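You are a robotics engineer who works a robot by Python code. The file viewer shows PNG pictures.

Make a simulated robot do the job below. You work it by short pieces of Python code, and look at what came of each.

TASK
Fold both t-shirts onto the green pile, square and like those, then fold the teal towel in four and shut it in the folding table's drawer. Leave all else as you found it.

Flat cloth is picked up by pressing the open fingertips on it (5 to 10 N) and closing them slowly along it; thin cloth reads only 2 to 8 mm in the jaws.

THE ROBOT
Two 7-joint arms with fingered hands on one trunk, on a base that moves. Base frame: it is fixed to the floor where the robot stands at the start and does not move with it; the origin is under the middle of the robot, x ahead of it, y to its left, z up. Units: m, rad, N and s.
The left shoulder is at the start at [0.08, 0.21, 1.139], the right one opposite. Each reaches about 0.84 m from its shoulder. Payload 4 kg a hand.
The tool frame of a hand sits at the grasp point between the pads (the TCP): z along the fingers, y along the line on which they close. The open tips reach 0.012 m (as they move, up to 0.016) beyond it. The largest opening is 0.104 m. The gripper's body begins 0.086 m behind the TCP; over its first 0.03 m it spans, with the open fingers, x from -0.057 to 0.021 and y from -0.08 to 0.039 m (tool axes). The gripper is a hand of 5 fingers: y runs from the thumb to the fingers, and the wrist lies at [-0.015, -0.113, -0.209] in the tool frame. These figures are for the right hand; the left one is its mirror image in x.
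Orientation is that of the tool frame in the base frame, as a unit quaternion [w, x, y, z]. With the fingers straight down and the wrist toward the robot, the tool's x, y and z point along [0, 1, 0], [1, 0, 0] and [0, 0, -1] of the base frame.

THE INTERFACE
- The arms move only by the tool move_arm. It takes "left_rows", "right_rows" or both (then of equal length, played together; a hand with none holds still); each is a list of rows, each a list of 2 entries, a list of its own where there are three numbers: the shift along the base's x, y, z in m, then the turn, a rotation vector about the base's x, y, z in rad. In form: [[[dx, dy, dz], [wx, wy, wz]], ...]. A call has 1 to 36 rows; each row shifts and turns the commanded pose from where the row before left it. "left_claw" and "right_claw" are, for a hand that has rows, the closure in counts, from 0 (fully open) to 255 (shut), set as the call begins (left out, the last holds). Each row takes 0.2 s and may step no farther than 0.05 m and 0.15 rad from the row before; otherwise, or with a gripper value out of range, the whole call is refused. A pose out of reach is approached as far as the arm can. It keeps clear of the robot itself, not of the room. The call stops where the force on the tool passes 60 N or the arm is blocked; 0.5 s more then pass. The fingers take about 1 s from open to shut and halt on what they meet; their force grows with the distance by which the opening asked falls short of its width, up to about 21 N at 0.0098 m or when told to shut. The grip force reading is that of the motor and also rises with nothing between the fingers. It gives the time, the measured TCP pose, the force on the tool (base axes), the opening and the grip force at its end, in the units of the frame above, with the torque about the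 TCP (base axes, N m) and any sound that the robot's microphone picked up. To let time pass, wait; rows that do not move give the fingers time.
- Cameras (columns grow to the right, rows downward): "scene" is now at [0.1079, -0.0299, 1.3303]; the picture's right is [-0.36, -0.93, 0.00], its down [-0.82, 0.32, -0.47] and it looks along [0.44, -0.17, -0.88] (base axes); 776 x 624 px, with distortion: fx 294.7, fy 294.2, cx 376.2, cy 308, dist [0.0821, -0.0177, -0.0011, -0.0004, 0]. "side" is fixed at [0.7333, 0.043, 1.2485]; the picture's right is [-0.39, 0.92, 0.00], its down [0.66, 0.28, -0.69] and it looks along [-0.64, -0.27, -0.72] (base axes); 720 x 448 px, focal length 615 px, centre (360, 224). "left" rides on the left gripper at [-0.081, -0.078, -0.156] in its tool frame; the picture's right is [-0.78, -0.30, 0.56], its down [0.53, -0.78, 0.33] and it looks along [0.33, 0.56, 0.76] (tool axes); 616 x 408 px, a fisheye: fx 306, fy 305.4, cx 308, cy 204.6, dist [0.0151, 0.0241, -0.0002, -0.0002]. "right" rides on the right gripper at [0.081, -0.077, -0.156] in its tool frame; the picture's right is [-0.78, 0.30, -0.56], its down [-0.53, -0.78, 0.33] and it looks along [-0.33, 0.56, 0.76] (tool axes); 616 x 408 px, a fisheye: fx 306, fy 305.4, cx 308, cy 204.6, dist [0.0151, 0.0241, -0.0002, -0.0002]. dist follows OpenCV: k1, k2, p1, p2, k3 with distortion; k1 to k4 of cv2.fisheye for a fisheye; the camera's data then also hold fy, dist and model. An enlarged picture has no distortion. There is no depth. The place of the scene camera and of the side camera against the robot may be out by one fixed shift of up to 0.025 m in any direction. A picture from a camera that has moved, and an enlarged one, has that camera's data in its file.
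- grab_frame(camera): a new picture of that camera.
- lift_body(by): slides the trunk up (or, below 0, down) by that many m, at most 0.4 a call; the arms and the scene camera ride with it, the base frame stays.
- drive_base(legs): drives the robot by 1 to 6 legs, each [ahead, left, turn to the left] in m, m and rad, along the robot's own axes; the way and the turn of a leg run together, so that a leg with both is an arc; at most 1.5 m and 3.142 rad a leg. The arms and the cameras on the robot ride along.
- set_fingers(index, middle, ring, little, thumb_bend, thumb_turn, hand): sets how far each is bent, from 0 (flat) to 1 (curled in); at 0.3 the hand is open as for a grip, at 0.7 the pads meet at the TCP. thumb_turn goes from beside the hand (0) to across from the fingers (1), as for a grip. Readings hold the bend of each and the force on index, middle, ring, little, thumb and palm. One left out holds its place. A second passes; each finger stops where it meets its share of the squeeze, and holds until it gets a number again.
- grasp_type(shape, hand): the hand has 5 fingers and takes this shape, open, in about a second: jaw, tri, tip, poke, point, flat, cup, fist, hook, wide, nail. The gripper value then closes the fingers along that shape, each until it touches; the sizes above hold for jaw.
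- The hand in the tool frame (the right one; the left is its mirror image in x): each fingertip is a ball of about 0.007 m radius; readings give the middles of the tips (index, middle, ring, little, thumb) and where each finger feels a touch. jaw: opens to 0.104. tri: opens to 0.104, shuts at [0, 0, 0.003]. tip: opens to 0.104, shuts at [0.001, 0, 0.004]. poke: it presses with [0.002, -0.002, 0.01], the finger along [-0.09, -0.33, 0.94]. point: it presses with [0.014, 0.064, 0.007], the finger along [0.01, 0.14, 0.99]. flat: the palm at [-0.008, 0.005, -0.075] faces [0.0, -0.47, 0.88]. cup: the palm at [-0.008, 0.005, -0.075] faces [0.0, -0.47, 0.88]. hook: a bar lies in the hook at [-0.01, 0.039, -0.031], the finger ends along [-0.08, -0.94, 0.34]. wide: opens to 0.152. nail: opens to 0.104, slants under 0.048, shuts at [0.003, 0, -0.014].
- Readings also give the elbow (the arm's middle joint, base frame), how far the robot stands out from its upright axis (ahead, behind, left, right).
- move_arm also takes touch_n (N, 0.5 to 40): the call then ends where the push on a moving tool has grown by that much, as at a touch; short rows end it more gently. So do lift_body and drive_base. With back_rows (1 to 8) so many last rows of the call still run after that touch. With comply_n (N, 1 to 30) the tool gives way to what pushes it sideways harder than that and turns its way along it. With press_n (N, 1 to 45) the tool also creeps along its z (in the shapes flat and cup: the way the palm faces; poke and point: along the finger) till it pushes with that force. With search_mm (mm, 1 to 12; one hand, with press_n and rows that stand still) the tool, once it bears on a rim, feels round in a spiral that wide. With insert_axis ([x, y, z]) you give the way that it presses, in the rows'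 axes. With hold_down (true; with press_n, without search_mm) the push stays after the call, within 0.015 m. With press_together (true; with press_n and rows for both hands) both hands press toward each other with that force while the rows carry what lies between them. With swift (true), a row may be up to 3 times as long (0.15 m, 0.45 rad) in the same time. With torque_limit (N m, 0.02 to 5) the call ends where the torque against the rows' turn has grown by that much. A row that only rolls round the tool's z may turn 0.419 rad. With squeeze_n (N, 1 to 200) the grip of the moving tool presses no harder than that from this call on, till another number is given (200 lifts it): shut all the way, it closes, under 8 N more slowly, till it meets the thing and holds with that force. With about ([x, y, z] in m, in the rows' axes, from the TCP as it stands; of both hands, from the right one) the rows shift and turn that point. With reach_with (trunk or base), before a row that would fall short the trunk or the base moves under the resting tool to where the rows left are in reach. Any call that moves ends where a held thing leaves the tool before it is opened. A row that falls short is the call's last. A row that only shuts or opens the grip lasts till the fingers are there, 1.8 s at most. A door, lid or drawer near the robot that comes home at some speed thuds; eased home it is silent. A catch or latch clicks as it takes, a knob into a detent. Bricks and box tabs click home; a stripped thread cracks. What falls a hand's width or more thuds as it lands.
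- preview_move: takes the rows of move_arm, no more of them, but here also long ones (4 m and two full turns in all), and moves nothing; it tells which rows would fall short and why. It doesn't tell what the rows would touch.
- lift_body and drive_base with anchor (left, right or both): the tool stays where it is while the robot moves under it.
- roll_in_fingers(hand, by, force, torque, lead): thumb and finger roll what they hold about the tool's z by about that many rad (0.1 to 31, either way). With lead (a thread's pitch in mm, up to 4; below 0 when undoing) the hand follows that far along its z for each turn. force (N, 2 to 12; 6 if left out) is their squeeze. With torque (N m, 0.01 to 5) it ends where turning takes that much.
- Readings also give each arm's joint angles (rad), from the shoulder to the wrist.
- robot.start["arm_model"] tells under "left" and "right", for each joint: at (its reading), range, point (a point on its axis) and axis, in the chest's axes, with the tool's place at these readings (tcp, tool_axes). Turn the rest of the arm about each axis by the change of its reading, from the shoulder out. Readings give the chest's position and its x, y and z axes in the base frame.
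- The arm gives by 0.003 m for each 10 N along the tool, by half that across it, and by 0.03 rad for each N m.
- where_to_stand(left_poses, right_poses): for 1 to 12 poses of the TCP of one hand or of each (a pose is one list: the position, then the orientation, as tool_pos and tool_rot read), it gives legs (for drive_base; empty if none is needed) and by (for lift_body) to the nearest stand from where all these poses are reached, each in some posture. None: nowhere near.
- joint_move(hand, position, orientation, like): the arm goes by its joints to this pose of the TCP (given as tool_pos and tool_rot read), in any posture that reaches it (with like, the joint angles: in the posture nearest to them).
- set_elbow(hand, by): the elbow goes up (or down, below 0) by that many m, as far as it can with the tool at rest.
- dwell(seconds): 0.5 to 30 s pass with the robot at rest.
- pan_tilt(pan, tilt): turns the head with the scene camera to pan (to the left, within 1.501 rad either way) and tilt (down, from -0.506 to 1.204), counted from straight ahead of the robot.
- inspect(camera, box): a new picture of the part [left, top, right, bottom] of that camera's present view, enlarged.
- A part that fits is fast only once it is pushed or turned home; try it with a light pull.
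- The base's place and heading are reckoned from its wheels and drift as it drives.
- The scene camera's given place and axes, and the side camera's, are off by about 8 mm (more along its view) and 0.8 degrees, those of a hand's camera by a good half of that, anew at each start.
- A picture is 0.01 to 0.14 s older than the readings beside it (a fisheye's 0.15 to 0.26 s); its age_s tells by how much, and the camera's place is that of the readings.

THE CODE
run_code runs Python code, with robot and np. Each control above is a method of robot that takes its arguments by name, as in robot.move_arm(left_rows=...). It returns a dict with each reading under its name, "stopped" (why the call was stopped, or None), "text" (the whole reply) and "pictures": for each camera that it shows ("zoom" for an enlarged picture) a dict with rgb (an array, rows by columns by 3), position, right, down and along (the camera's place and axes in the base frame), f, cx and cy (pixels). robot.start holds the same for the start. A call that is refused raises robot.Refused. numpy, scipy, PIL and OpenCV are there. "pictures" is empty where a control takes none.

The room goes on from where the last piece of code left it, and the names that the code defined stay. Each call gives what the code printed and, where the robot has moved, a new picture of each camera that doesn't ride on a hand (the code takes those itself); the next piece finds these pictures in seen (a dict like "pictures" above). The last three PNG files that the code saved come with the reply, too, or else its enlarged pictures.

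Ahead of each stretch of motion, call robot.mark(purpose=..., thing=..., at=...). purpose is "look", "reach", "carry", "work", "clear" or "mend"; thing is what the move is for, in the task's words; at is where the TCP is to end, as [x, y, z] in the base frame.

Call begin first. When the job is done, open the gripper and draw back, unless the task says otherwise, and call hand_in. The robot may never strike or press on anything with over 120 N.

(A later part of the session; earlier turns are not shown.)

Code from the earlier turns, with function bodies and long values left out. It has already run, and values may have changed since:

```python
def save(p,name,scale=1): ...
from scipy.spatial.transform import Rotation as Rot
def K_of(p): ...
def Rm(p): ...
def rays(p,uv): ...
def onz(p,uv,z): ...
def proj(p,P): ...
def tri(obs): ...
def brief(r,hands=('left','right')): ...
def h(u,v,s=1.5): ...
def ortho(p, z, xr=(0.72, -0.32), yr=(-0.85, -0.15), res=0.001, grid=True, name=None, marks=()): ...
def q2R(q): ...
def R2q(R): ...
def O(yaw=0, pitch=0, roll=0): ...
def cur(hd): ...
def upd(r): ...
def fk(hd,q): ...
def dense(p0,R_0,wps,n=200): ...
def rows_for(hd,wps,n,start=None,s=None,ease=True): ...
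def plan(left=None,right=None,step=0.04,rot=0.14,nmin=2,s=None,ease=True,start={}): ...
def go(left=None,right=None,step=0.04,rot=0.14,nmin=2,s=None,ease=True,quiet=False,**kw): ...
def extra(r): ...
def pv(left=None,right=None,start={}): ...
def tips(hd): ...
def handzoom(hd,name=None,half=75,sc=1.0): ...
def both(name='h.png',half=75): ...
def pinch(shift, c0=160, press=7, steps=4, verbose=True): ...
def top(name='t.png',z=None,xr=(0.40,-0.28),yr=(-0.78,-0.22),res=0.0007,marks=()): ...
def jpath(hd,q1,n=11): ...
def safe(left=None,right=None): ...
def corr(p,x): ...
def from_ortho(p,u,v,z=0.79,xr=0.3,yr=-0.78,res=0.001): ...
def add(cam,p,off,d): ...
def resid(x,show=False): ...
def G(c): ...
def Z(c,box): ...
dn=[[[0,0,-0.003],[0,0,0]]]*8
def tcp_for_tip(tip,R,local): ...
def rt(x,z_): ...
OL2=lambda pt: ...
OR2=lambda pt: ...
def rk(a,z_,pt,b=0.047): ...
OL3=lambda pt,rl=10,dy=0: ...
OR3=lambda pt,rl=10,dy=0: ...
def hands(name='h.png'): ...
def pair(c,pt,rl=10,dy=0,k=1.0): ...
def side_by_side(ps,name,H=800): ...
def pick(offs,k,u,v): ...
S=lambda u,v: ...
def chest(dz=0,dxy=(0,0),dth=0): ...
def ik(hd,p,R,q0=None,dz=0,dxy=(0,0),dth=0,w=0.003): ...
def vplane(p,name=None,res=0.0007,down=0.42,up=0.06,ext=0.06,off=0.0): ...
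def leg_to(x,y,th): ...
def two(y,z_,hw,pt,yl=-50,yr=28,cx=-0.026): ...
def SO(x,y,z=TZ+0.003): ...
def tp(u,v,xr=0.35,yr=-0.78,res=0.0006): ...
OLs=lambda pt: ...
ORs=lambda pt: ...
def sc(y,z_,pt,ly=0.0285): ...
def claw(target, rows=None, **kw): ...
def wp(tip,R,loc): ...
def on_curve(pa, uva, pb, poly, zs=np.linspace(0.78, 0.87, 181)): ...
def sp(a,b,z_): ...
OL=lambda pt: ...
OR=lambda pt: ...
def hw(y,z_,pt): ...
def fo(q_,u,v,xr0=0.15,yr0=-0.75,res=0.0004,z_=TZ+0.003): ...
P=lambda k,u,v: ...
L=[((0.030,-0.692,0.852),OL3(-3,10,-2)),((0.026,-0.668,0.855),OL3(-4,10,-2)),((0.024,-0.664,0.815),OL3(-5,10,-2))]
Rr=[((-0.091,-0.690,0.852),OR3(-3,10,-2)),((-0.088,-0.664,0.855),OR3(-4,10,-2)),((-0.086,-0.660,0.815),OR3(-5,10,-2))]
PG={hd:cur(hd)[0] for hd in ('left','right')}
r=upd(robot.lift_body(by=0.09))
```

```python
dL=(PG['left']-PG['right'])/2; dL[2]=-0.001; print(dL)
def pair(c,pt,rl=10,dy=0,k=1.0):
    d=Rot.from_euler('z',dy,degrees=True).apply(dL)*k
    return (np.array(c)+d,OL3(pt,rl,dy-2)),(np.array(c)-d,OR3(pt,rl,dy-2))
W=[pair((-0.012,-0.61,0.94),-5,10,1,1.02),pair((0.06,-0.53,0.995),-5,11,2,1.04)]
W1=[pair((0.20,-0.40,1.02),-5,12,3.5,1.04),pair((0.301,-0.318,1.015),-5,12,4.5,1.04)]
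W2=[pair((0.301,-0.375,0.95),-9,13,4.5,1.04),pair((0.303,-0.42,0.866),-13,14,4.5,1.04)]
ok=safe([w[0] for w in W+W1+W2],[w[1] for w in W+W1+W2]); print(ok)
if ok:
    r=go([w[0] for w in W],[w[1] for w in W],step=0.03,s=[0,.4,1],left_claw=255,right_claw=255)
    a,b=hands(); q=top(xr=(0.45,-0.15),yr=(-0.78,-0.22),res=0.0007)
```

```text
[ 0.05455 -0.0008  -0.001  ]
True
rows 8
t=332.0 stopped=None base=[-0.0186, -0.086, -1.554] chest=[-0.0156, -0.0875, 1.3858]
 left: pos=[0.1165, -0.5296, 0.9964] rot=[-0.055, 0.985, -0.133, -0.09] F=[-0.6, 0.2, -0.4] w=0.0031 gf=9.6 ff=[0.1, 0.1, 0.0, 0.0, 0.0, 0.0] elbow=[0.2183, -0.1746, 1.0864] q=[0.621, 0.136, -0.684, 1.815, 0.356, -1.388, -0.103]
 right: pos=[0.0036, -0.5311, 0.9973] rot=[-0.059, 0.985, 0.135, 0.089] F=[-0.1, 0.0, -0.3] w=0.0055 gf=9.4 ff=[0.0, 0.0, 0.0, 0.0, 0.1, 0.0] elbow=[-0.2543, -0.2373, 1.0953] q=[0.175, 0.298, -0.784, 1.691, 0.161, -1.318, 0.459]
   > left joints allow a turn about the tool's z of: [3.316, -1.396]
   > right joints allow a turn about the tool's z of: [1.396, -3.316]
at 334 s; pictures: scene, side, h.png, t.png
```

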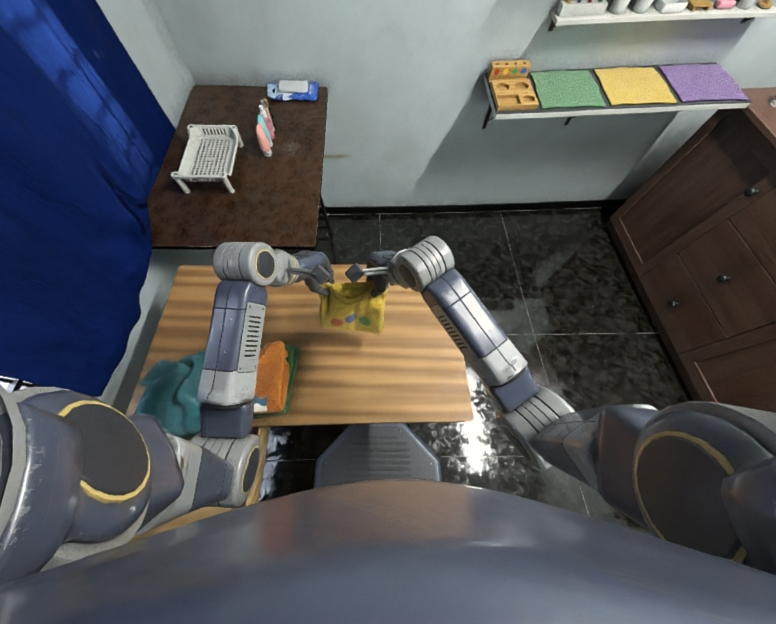

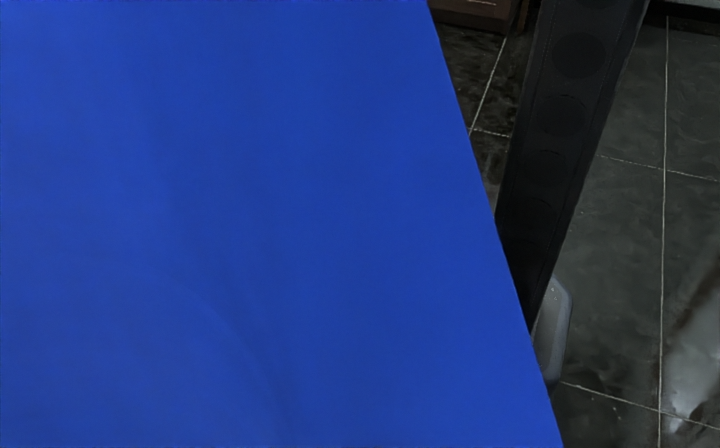

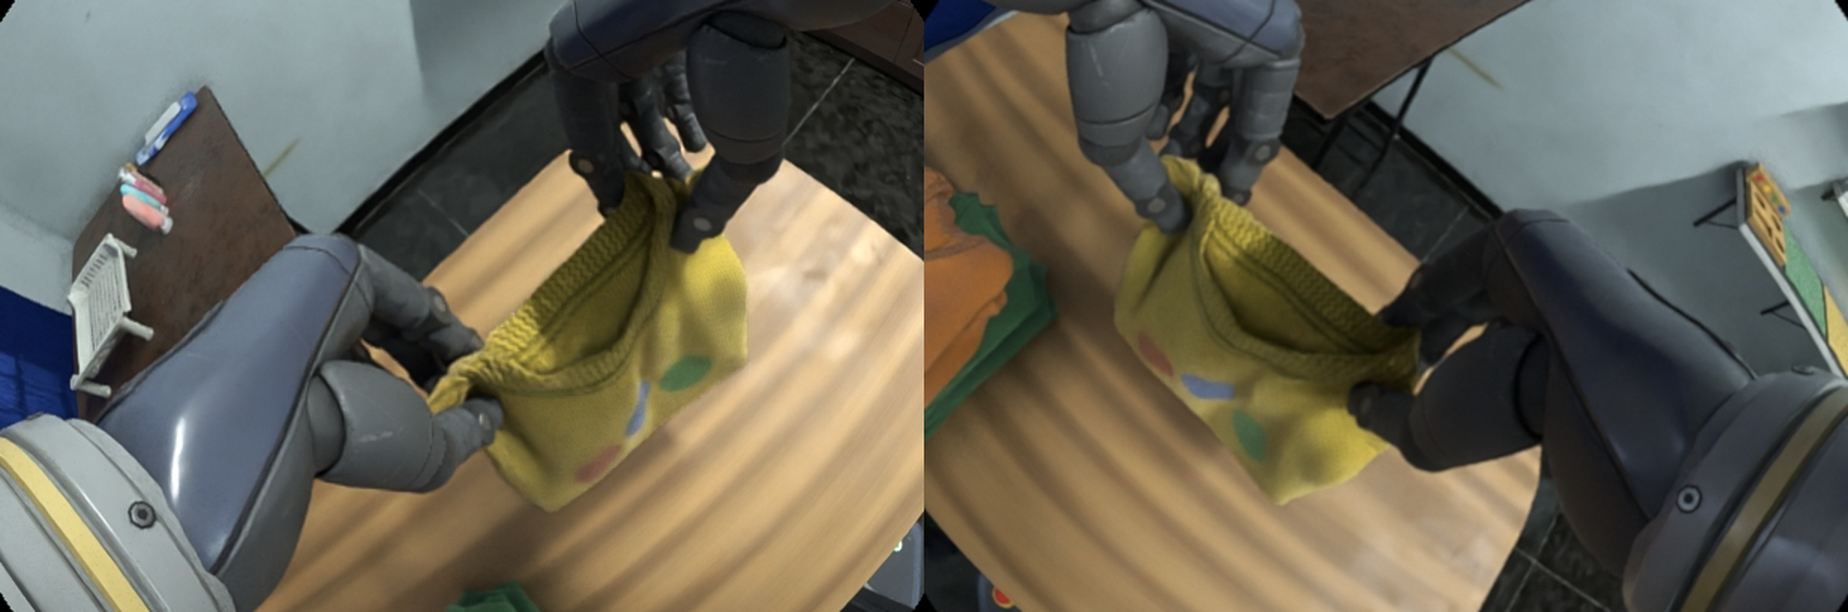

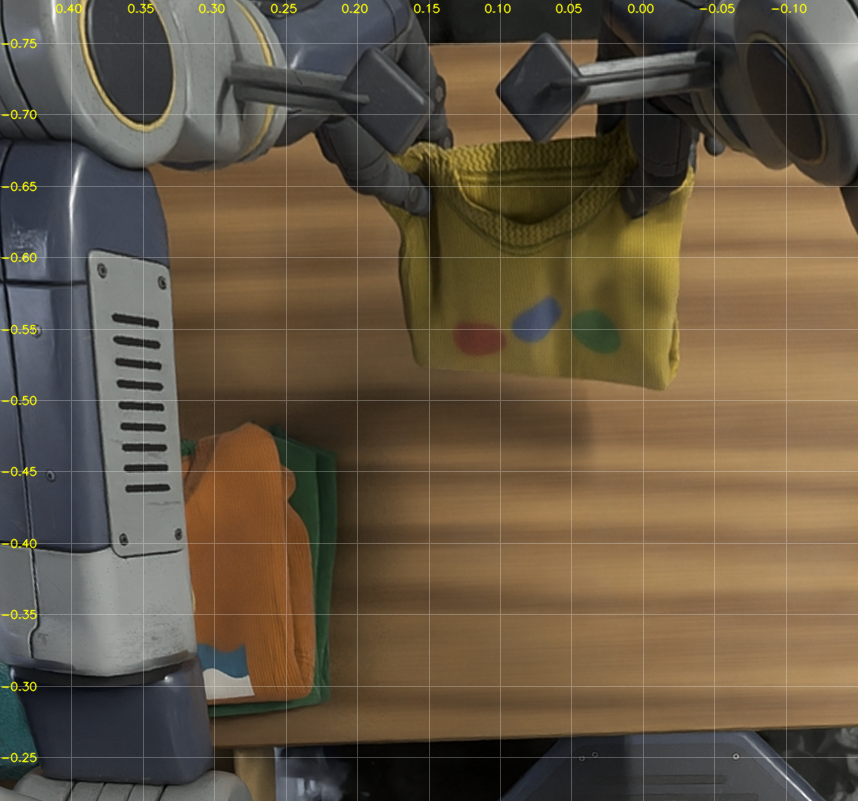

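```python
r=go([w[0] for w in W1],[w[1] for w in W1],step=0.03,s=[0,.6,1])
a,b=hands(); q=top(xr=(0.5,0.1),yr=(-0.55,-0.18),res=0.0005,z=0.85)
za=Z('left',[290,130,560,408]); zb=Z('right',[56,130,326,408]); o1=side_by_side([za,zb],'a.png',850)
```

```text
rows 14
t=340.0 stopped=None base=[-0.0186, -0.086, -1.554] chest=[-0.0147, -0.0865, 1.3853]
 left: pos=[0.3585, -0.3132, 1.0136] rot=[-0.059, 0.987, -0.117, -0.098] F=[-0.1, 0.8, 0.0] w=0.0028 gf=9.6 ff=[0.0, 0.0, 0.1, 0.1, 0.1, 0.1] elbow=[0.2585, -0.0062, 1.1377] q=[-0.527, -0.574, 1.405, 1.969, 1.136, -1.602, -0.785]
 right: pos=[0.2463, -0.321, 1.0147] rot=[-0.058, 0.982, 0.154, 0.096] F=[0.6, -0.4, 0.2] w=0.0045 gf=9.3 ff=[0.0, 0.1, 0.0, 0.1, 0.0, 0.0] elbow=[-0.1255, -0.2948, 1.136] q=[-0.749, 0.62, -0.915, 1.443, -0.023, -1.524, 1.414]
   > left joints allow a turn about the tool's z of: [2.618, -1.92]
   > right joints allow a turn about the tool's z of: [2.094, -3.316]
at 340 s; pictures: scene, side, h.png, t.png, a.png
```

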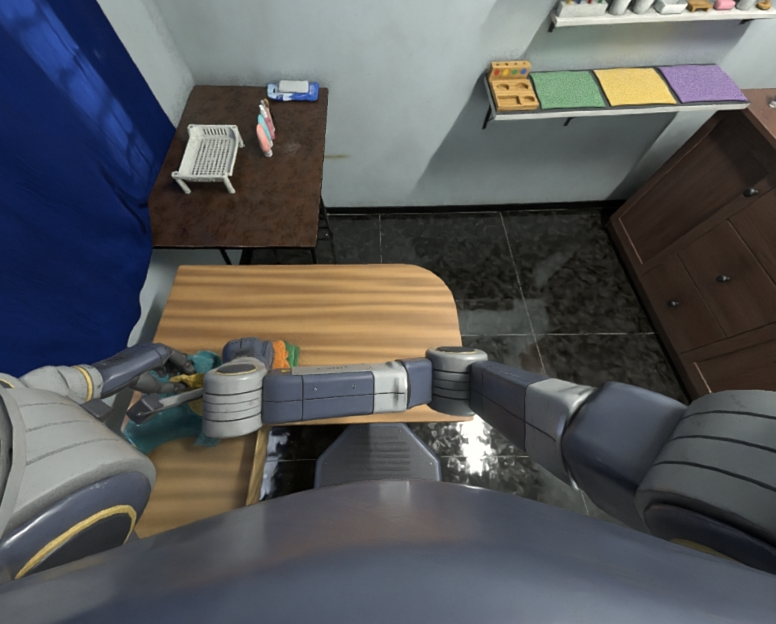

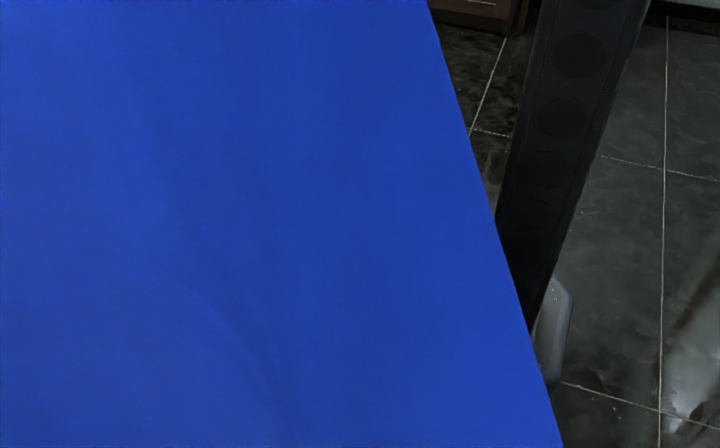

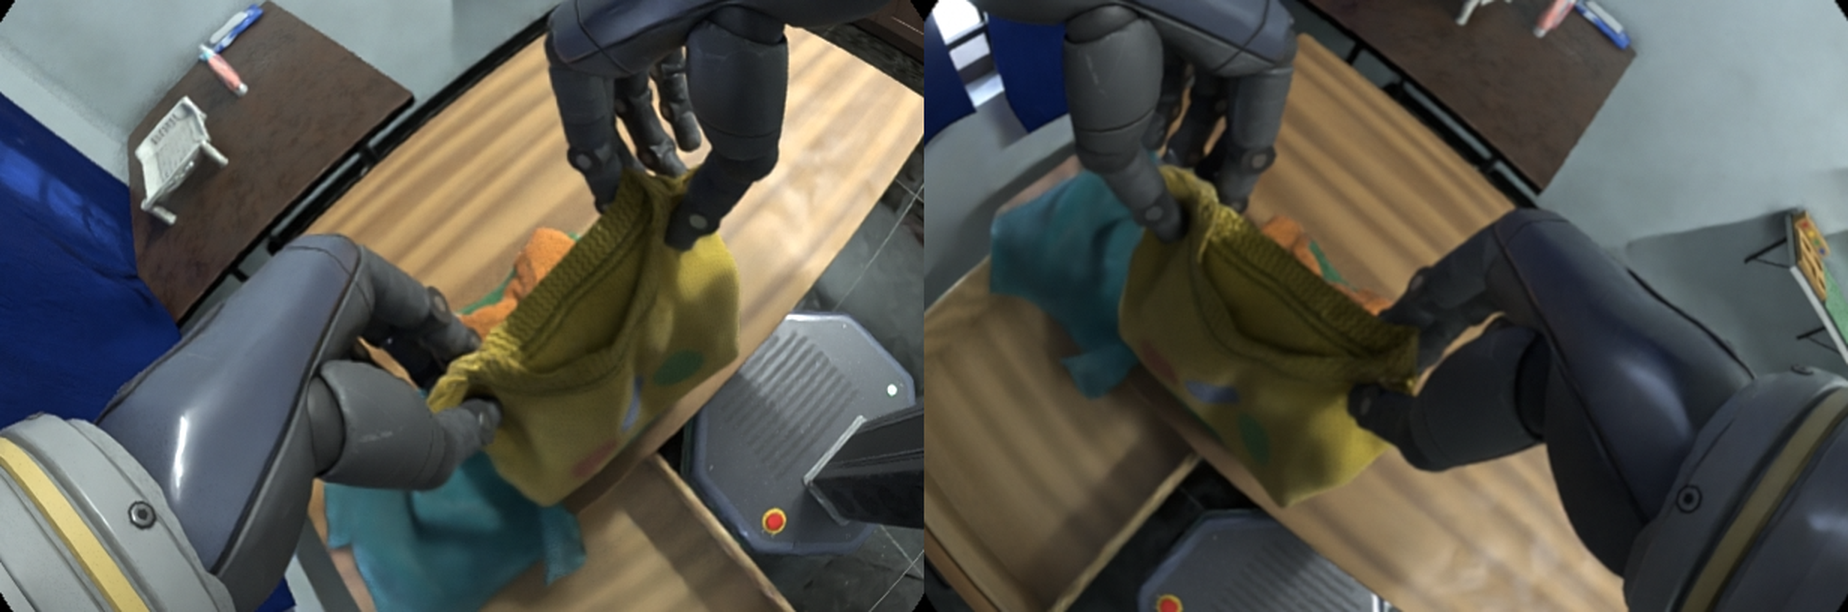

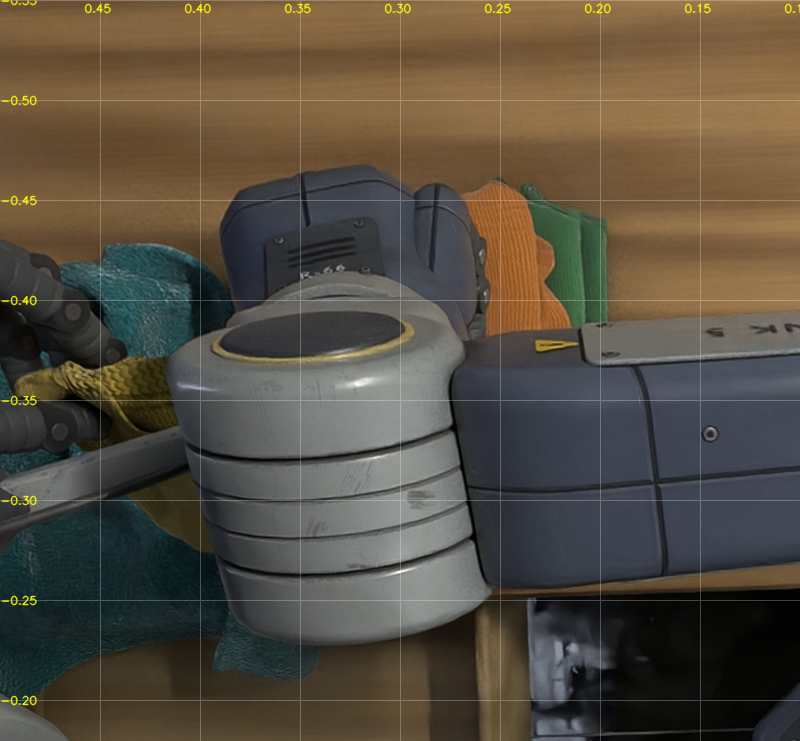

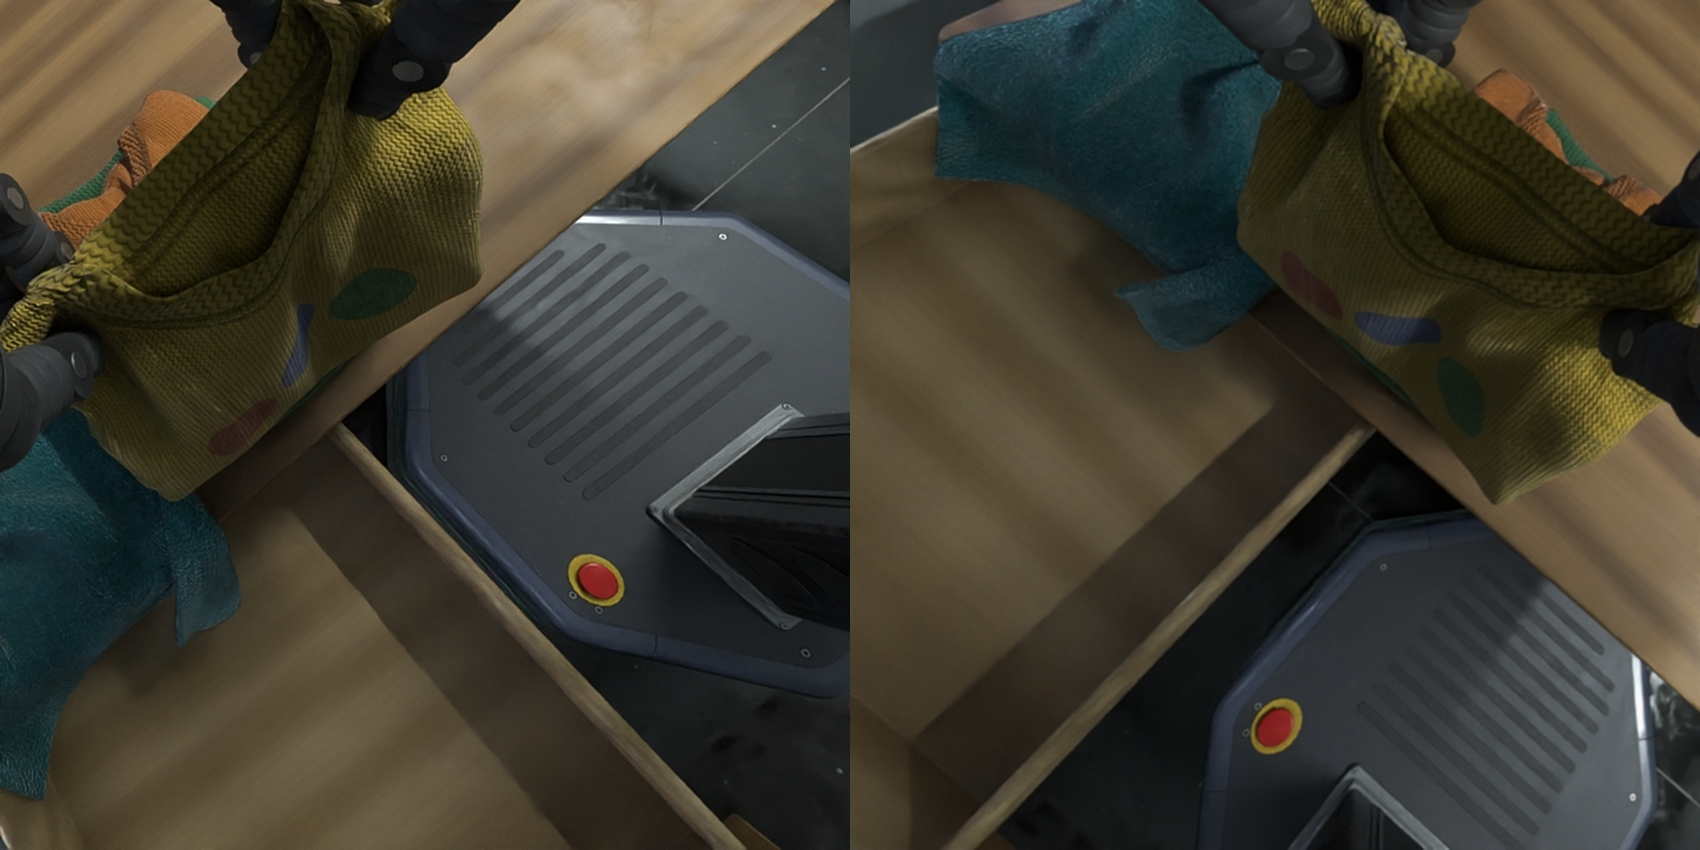

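```python
P=lambda k,u,v: ([za,zb][k],pick(o1,k,u,v))
for n_,o in dict(Lc=[P(0,178,499),P(1,1240,240)],Rc=[P(0,478,282),P(1,1498,502)],red=[P(0,243,425),P(1,1311,285)],green=[P(0,372,294),P(1,1460,397)],
   tw1=[P(0,180,645),P(1,1116,292)],tw2=[P(0,238,608),P(1,1170,348)],tw3=[P(0,43,797),P(1,937,176)],drw=[P(0,338,425),P(1,1372,428)]).items():
    X,e=tri(o); print(n_,X.round(3),np.round(e,4))
TWa,TWb=a,b; TWza,TWzb=za,zb
```

```text
Lc [ 0.372 -0.268  0.912] [0.0006 0.0006]
Rc [ 0.227 -0.264  0.9  ] [0.0005 0.0005]
red [ 0.333 -0.271  0.941] [0. 0.]
green [ 0.267 -0.279  0.937] [0.0004 0.0004]
tw1 [ 0.441 -0.22   0.77 ] [0.0007 0.0007]
tw2 [ 0.408 -0.215  0.741] [0.0013 0.0013]
tw3 [ 0.569 -0.199  0.738] [0.0013 0.0013]
drw [ 0.294 -0.257  0.732] [0.0001 0.0001]
at 340 s; pictures: none, as the robot has not moved
```

```python
W=[pair((0.302,-0.333,0.978),-6,12,4.5,1.04),pair((0.303,-0.371,0.948),-9,13,4.5,1.04),pair((0.304,-0.399,0.911),-11,14,4.5,1.04),pair((0.3045,-0.415,0.868),-13,14,4.5,1.04)]
L=[w[0] for w in W]; Rr=[w[1] for w in W]
if safe(L,Rr):
    r=go(L,Rr,step=0.02,s=[0,.22,.48,.74,1])
    a,b=hands(); q=top(xr=(0.45,0.15),yr=(-0.52,-0.22),res=0.0005,z=0.85)
    za=Z('left',[290,130,600,408]); zb=Z('right',[16,130,326,408]); o1=side_by_side([za,zb],'a.png',800)
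```

```text
rows 12
t=343.8 stopped=None base=[-0.0186, -0.086, -1.554] chest=[-0.0147, -0.0865, 1.3847]
 left: pos=[0.3596, -0.4108, 0.8659] rot=[-0.121, 0.982, -0.101, -0.107] F=[-0.6, 0.9, 1.1] w=0.001 gf=9.3 ff=[0.1, 0.1, 0.1, 0.0, 0.1, 0.0] elbow=[0.3, -0.0921, 1.1124] q=[-1.159, -0.428, 1.583, 1.405, 0.895, -1.255, -0.742]
 right: pos=[0.2463, -0.418, 0.8708] rot=[-0.131, 0.975, 0.145, 0.102] F=[-0.4, -0.2, 0.5] w=0.004 gf=9.6 ff=[0.0, 0.0, 0.0, 0.1, 0.1, 0.0] elbow=[-0.126, -0.3066, 1.1387] q=[-0.682, 0.649, -0.838, 0.855, 0.188, -0.958, 1.211]
   > left joints allow a turn about the tool's z of: [1.047, -1.745]
   > right joints allow a turn about the tool's z of: [0.873, -1.571]
at 344 s; pictures: scene, side, h.png, t.png, a.png
```

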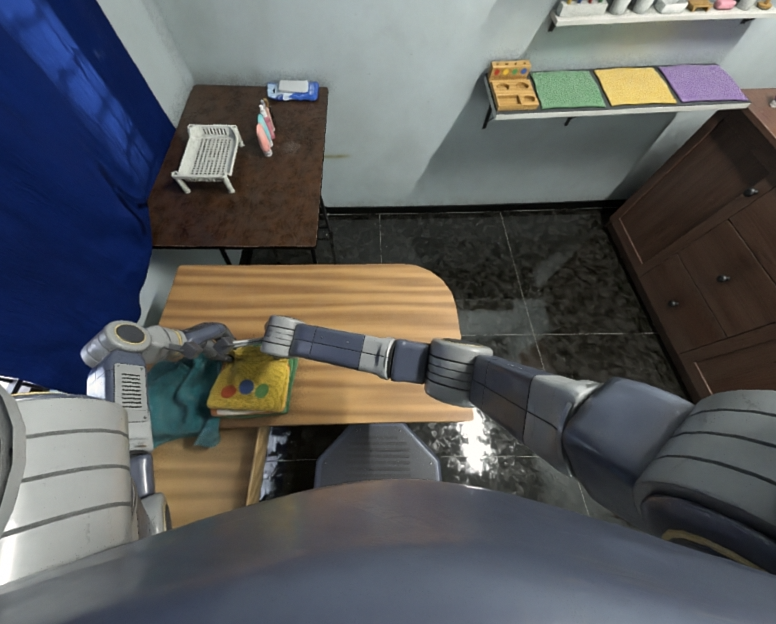

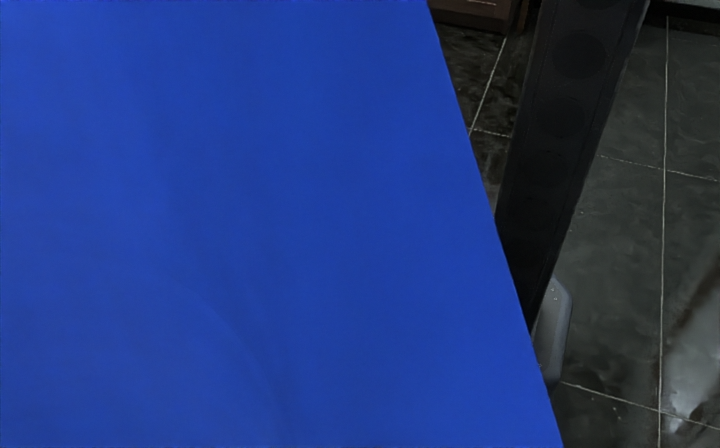

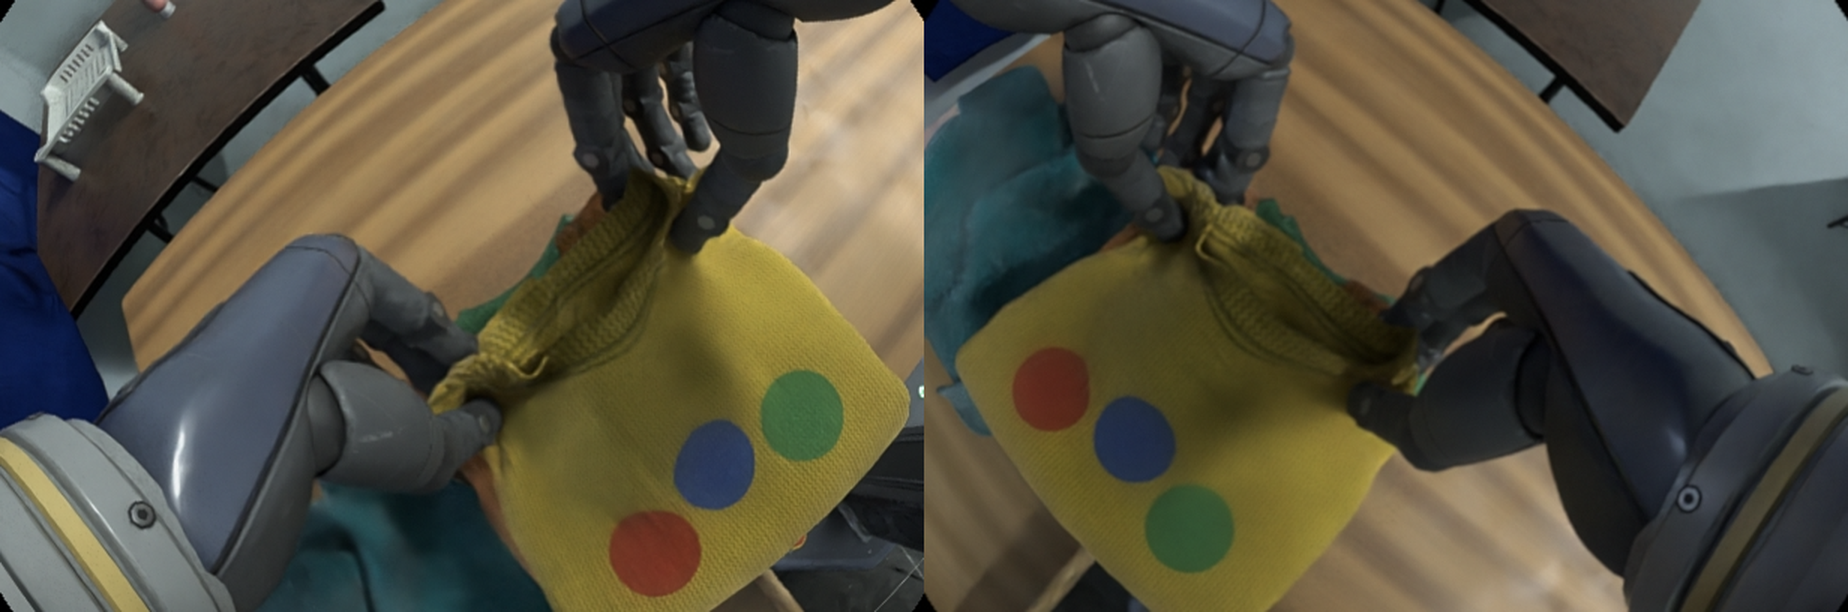

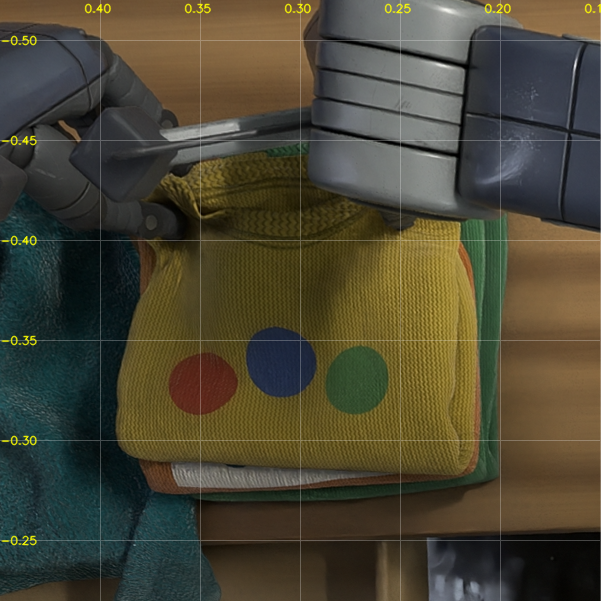

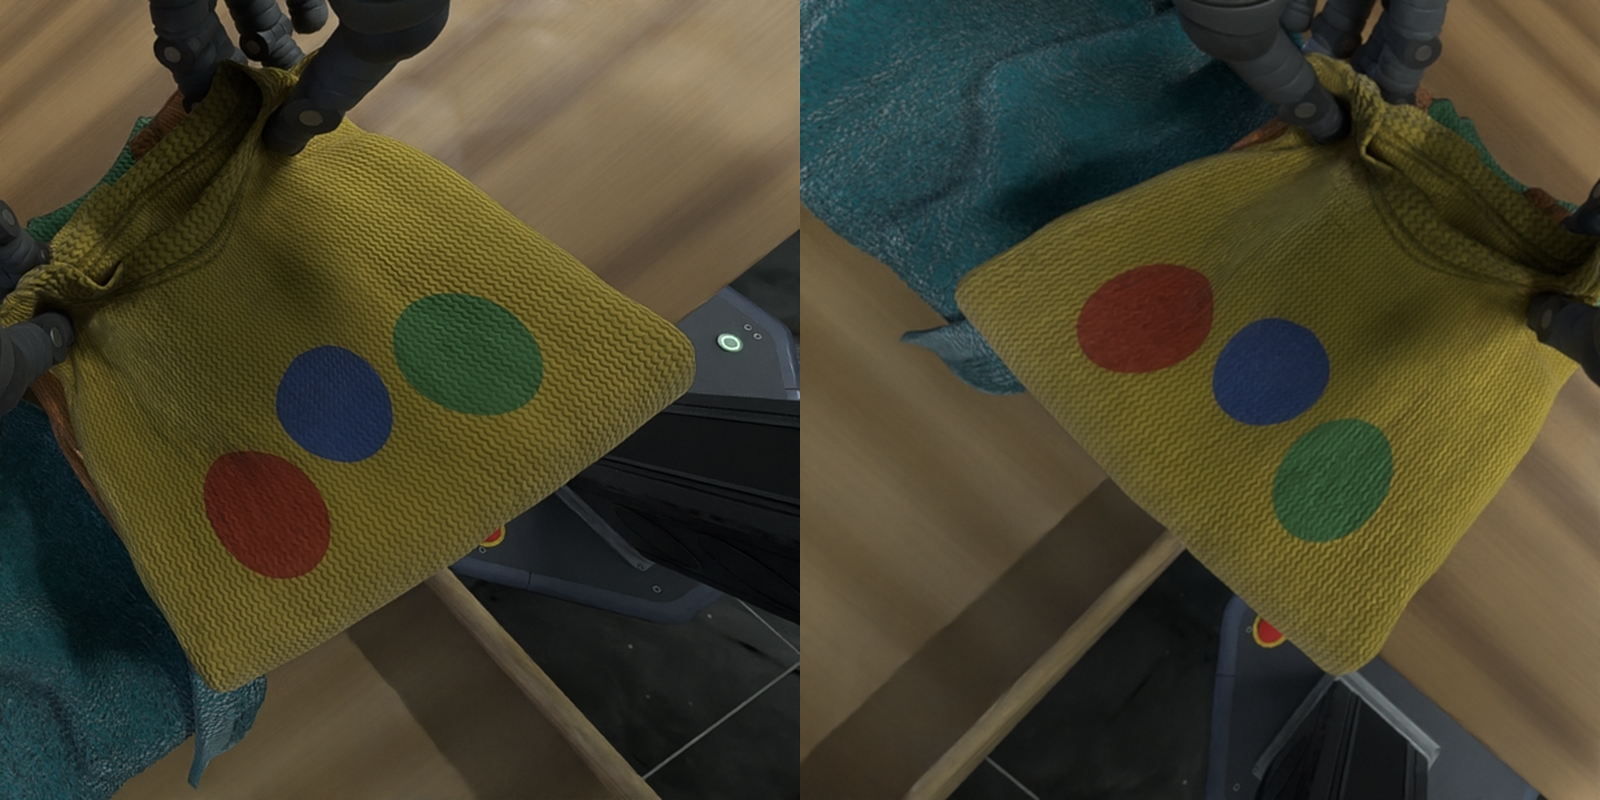

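```python
P=lambda k,u,v: ([za,zb][k],pick(o1,k,u,v))
for n_,o in dict(Lc=[P(0,215,690),P(1,958,290)],Rc=[P(0,695,365),P(1,1345,676)],blue=[P(0,334,404),P(1,1271,371)]).items():
    X,e=tri(o); print(n_,X.round(3),np.round(e,4))
robot.mark(purpose='clear',thing='yellow t-shirt',at=[0.247,-0.445,0.881])
W=[pair((0.3045,-0.423,0.876),-10,14,4.5,1.05),pair((0.305,-0.441,0.881),-6,13,4,1.06)]
r=go([w[0] for w in W],[w[1] for w in W],nmin=4,s=[0,.4,1],left_claw=110,right_claw=110)
a,b=hands(); q=top(xr=(0.45,0.15),yr=(-0.52,-0.22),res=0.0005,z=0.86)
za=Z('left',[270,110,600,408]); zb=Z('right',[16,110,346,408]); o1=side_by_side([za,zb],'a.png',800)
print(tips('left').round(3),tips('right').round(3))
```

```text
Lc [ 0.376 -0.295  0.877] [0.0002 0.0002]
Rc [ 0.223 -0.293  0.878] [0.0015 0.0015]
blue [ 0.299 -0.334  0.882] [0.0005 0.0005]
rows 4
t=345.2 stopped=None base=[-0.0186, -0.086, -1.554] chest=[-0.0148, -0.0865, 1.3851]
 left: pos=[0.3638, -0.4381, 0.8804] rot=[-0.069, 0.986, -0.113, -0.106] F=[-0.7, 0.3, 0.3] w=0.0589 gf=0.1 ff=[0.1, 0.1, 0.0, 0.0, 0.0, 0.0] elbow=[0.3037, -0.0995, 1.1137] q=[-1.211, -0.435, 1.644, 1.398, 0.977, -1.206, -0.799]
 right: pos=[0.2461, -0.4441, 0.8816] rot=[-0.071, 0.98, 0.152, 0.104] F=[-0.1, 1.0, 0.5] w=0.0589 gf=0.0 ff=[0.0, 0.0, 0.0, 0.1, 0.0, 0.0] elbow=[-0.1324, -0.3148, 1.1414] q=[-0.644, 0.653, -0.902, 0.885, 0.072, -0.93, 1.279]
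   > left joints allow a turn about the tool's z of: [1.047, -1.92]
   > right joints allow a turn about the tool's z of: [0.873, -0.873]
[[ 0.348 -0.472  0.873]
 [ 0.365 -0.475  0.87 ]
 [ 0.382 -0.48   0.869]
 [ 0.398 -0.487  0.879]
 [ 0.372 -0.4    0.882]] [[ 0.264 -0.477  0.875]
 [ 0.249 -0.482  0.872]
 [ 0.232 -0.487  0.872]
 [ 0.216 -0.495  0.879]
 [ 0.234 -0.408  0.882]]
at 345 s; pictures: scene, side, h.png, t.png, a.png
```

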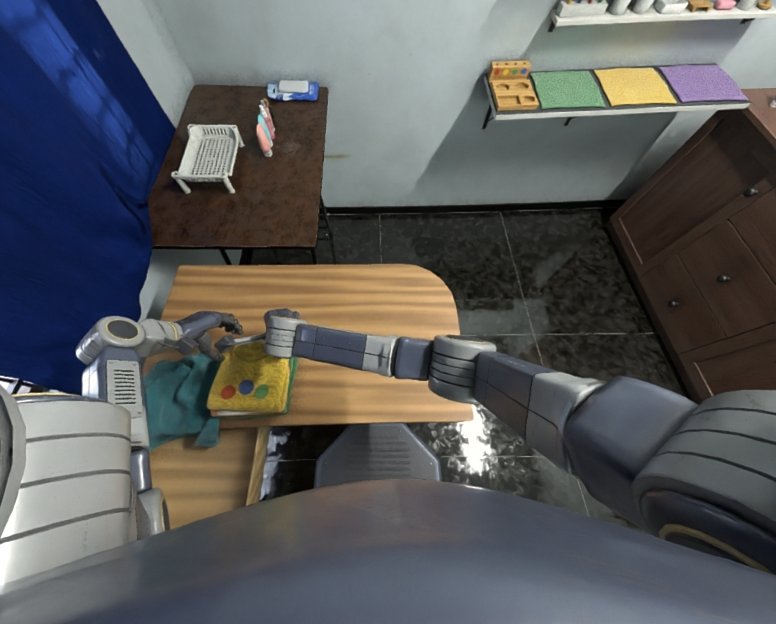

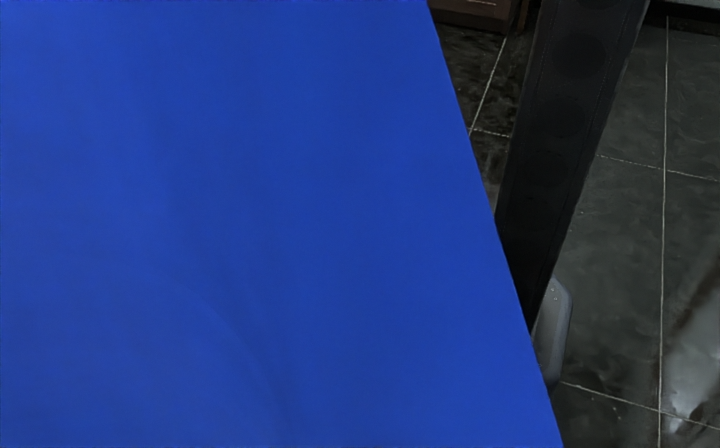

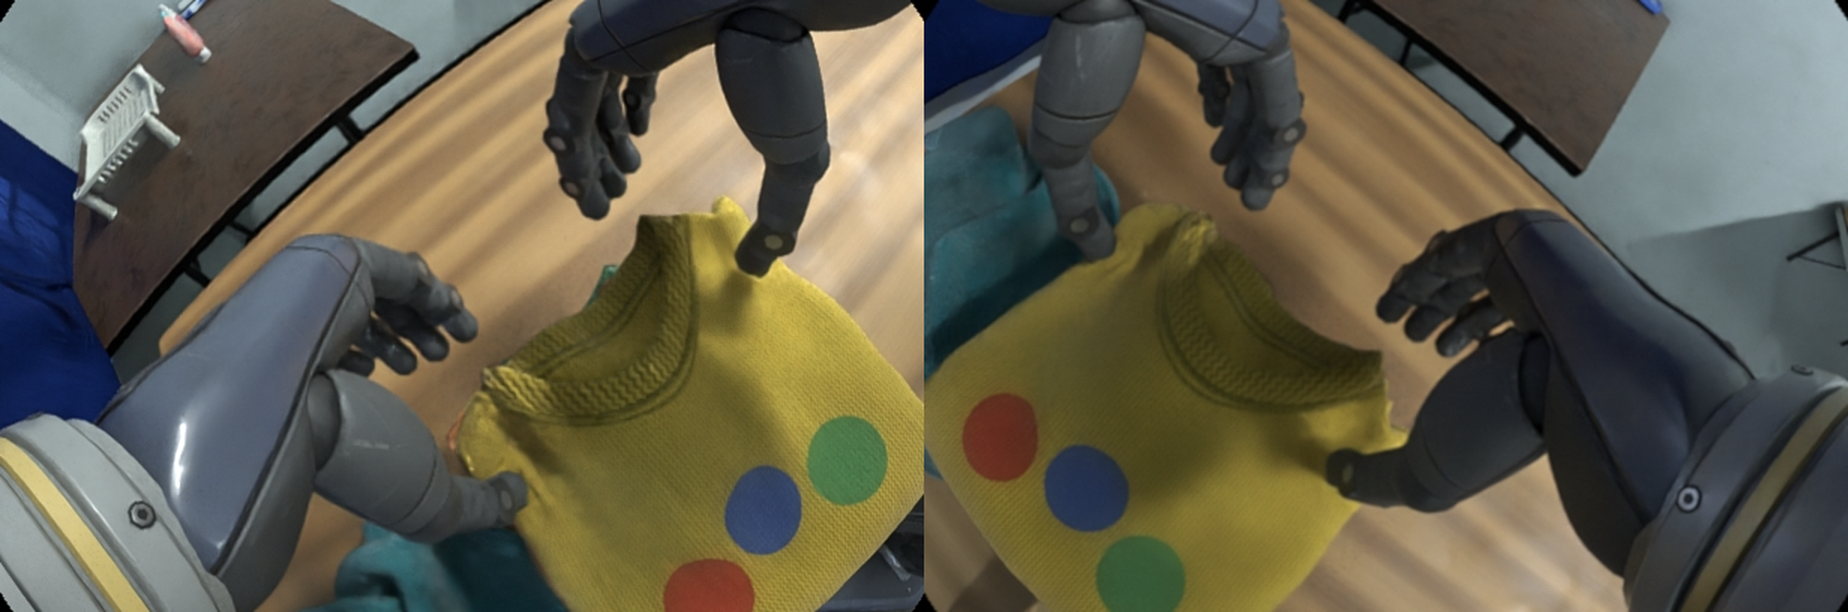

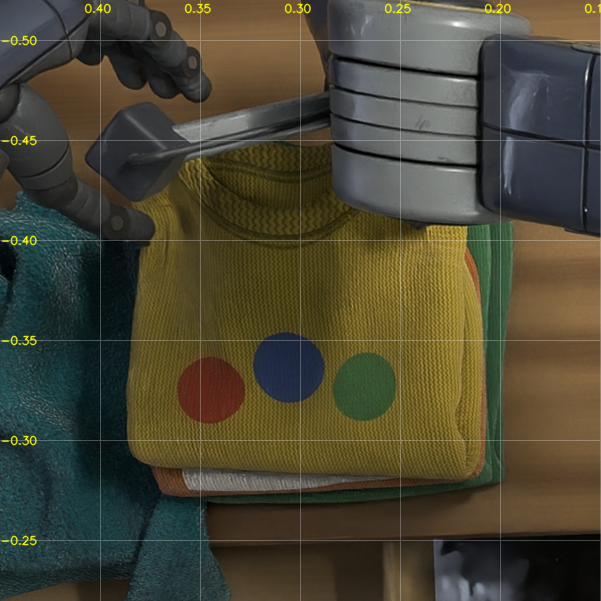

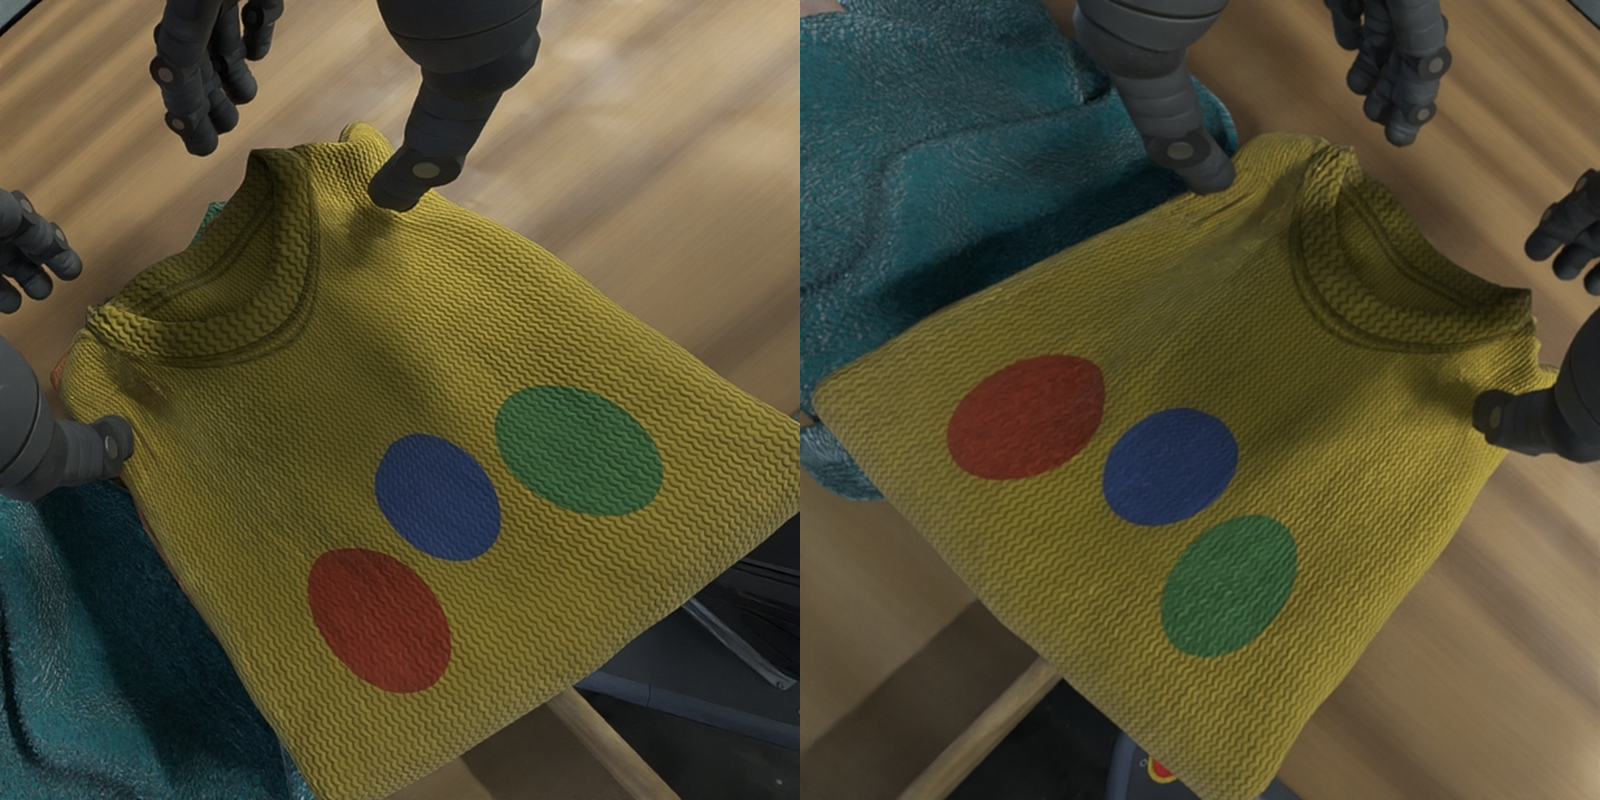

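```python
P=lambda k,u,v: ([za,zb][k],pick(o1,k,u,v))
for n_,o in dict(colL=[P(0,90,308),P(1,1350,150)],colR=[P(0,250,151),P(1,1530,290)],shR=[P(0,352,124),P(1,1552,372)],shL=[P(0,66,400),P(1,1255,140)],neck=[P(0,262,340),P(1,1385,340)],blue=[P(0,437,497),P(1,1170,467)]).items():
    X,e=tri(o); print(n_,X.round(3),np.round(e,4))
```

```text
colL [ 0.349 -0.445  0.88 ] [0. 0.]
colR [ 0.254 -0.457  0.876] [0.0004 0.0004]
shR [ 0.227 -0.433  0.889] [0.0012 0.0012]
shL [ 0.382 -0.425  0.866] [0.0001 0.0001]
neck [ 0.291 -0.408  0.79 ] [0.0051 0.0051]
blue [ 0.299 -0.333  0.881] [0.0004 0.0004]
at 345 s; pictures: none, as the robot has not moved
```

```python
W=[pair((0.304,-0.455,0.876),-1,12,3.5,1.02),pair((0.304,-0.478,0.877),3,12,3.5,1.0),pair((0.304,-0.505,0.879),6,11,3.5,1.0)]
L=[w[0] for w in W]+[((0.40,-0.515,0.94),O(-16,5,-8)),((0.50,-0.44,0.99),O(-10,0,-3))]
Rr=[w[1] for w in W]+[((0.22,-0.52,0.94),O(20,5,8)),((0.12,-0.47,0.99),O(35,0,5))]
if safe(L,Rr):
    r=go(L[:3],Rr[:3],step=0.015,s=[0,.25,.6,1],quiet=True)
    a0,b0=hands('b.png')
    robot.mark(purpose='reach',thing='teal towel',at=[0.50,-0.44,0.99])
    r=go(L[3:],Rr[3:],s=[0,.4,1])
    a,b=hands(); q=top(xr=(0.66,0.15),yr=(-0.56,-0.12),res=0.0005,z=0.80)
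```

```text
> left joints allow a turn about the tool's z of: [0.873, -1.396]
   > right joints allow a turn about the tool's z of: [0.698, -0.698]
rows 7
t=348.9 stopped=None base=[-0.0186, -0.086, -1.554] chest=[-0.0144, -0.0867, 1.386]
 left: pos=[0.4984, -0.439, 0.9904] rot=[0.001, 0.996, -0.086, -0.023] F=[0.1, 0.2, -0.3] w=0.0589 gf=0.1 ff=[0.1, 0.1, 0.0, 0.1, 0.0, 0.1] elbow=[0.3709, -0.0801, 1.1546] q=[-1.267, -0.717, 1.887, 1.431, 1.192, -1.255, -0.864]
 right: pos=[0.1205, -0.4696, 0.9912] rot=[-0.013, 0.952, 0.303, 0.043] F=[0.4, -0.8, 0.0] w=0.0593 gf=0.1 ff=[0.0, 0.0, 0.0, 0.1, 0.1, 0.0] elbow=[-0.2375, -0.2856, 1.1082] q=[-0.026, 0.431, -1.052, 1.609, 0.122, -1.215, 0.576]
   > left joints allow a turn about the tool's z of: [1.396, -2.443]
   > right joints allow a turn about the tool's z of: [2.793, -3.142]
at 349 s; pictures: scene, side, b.png, h.png, t.png
```

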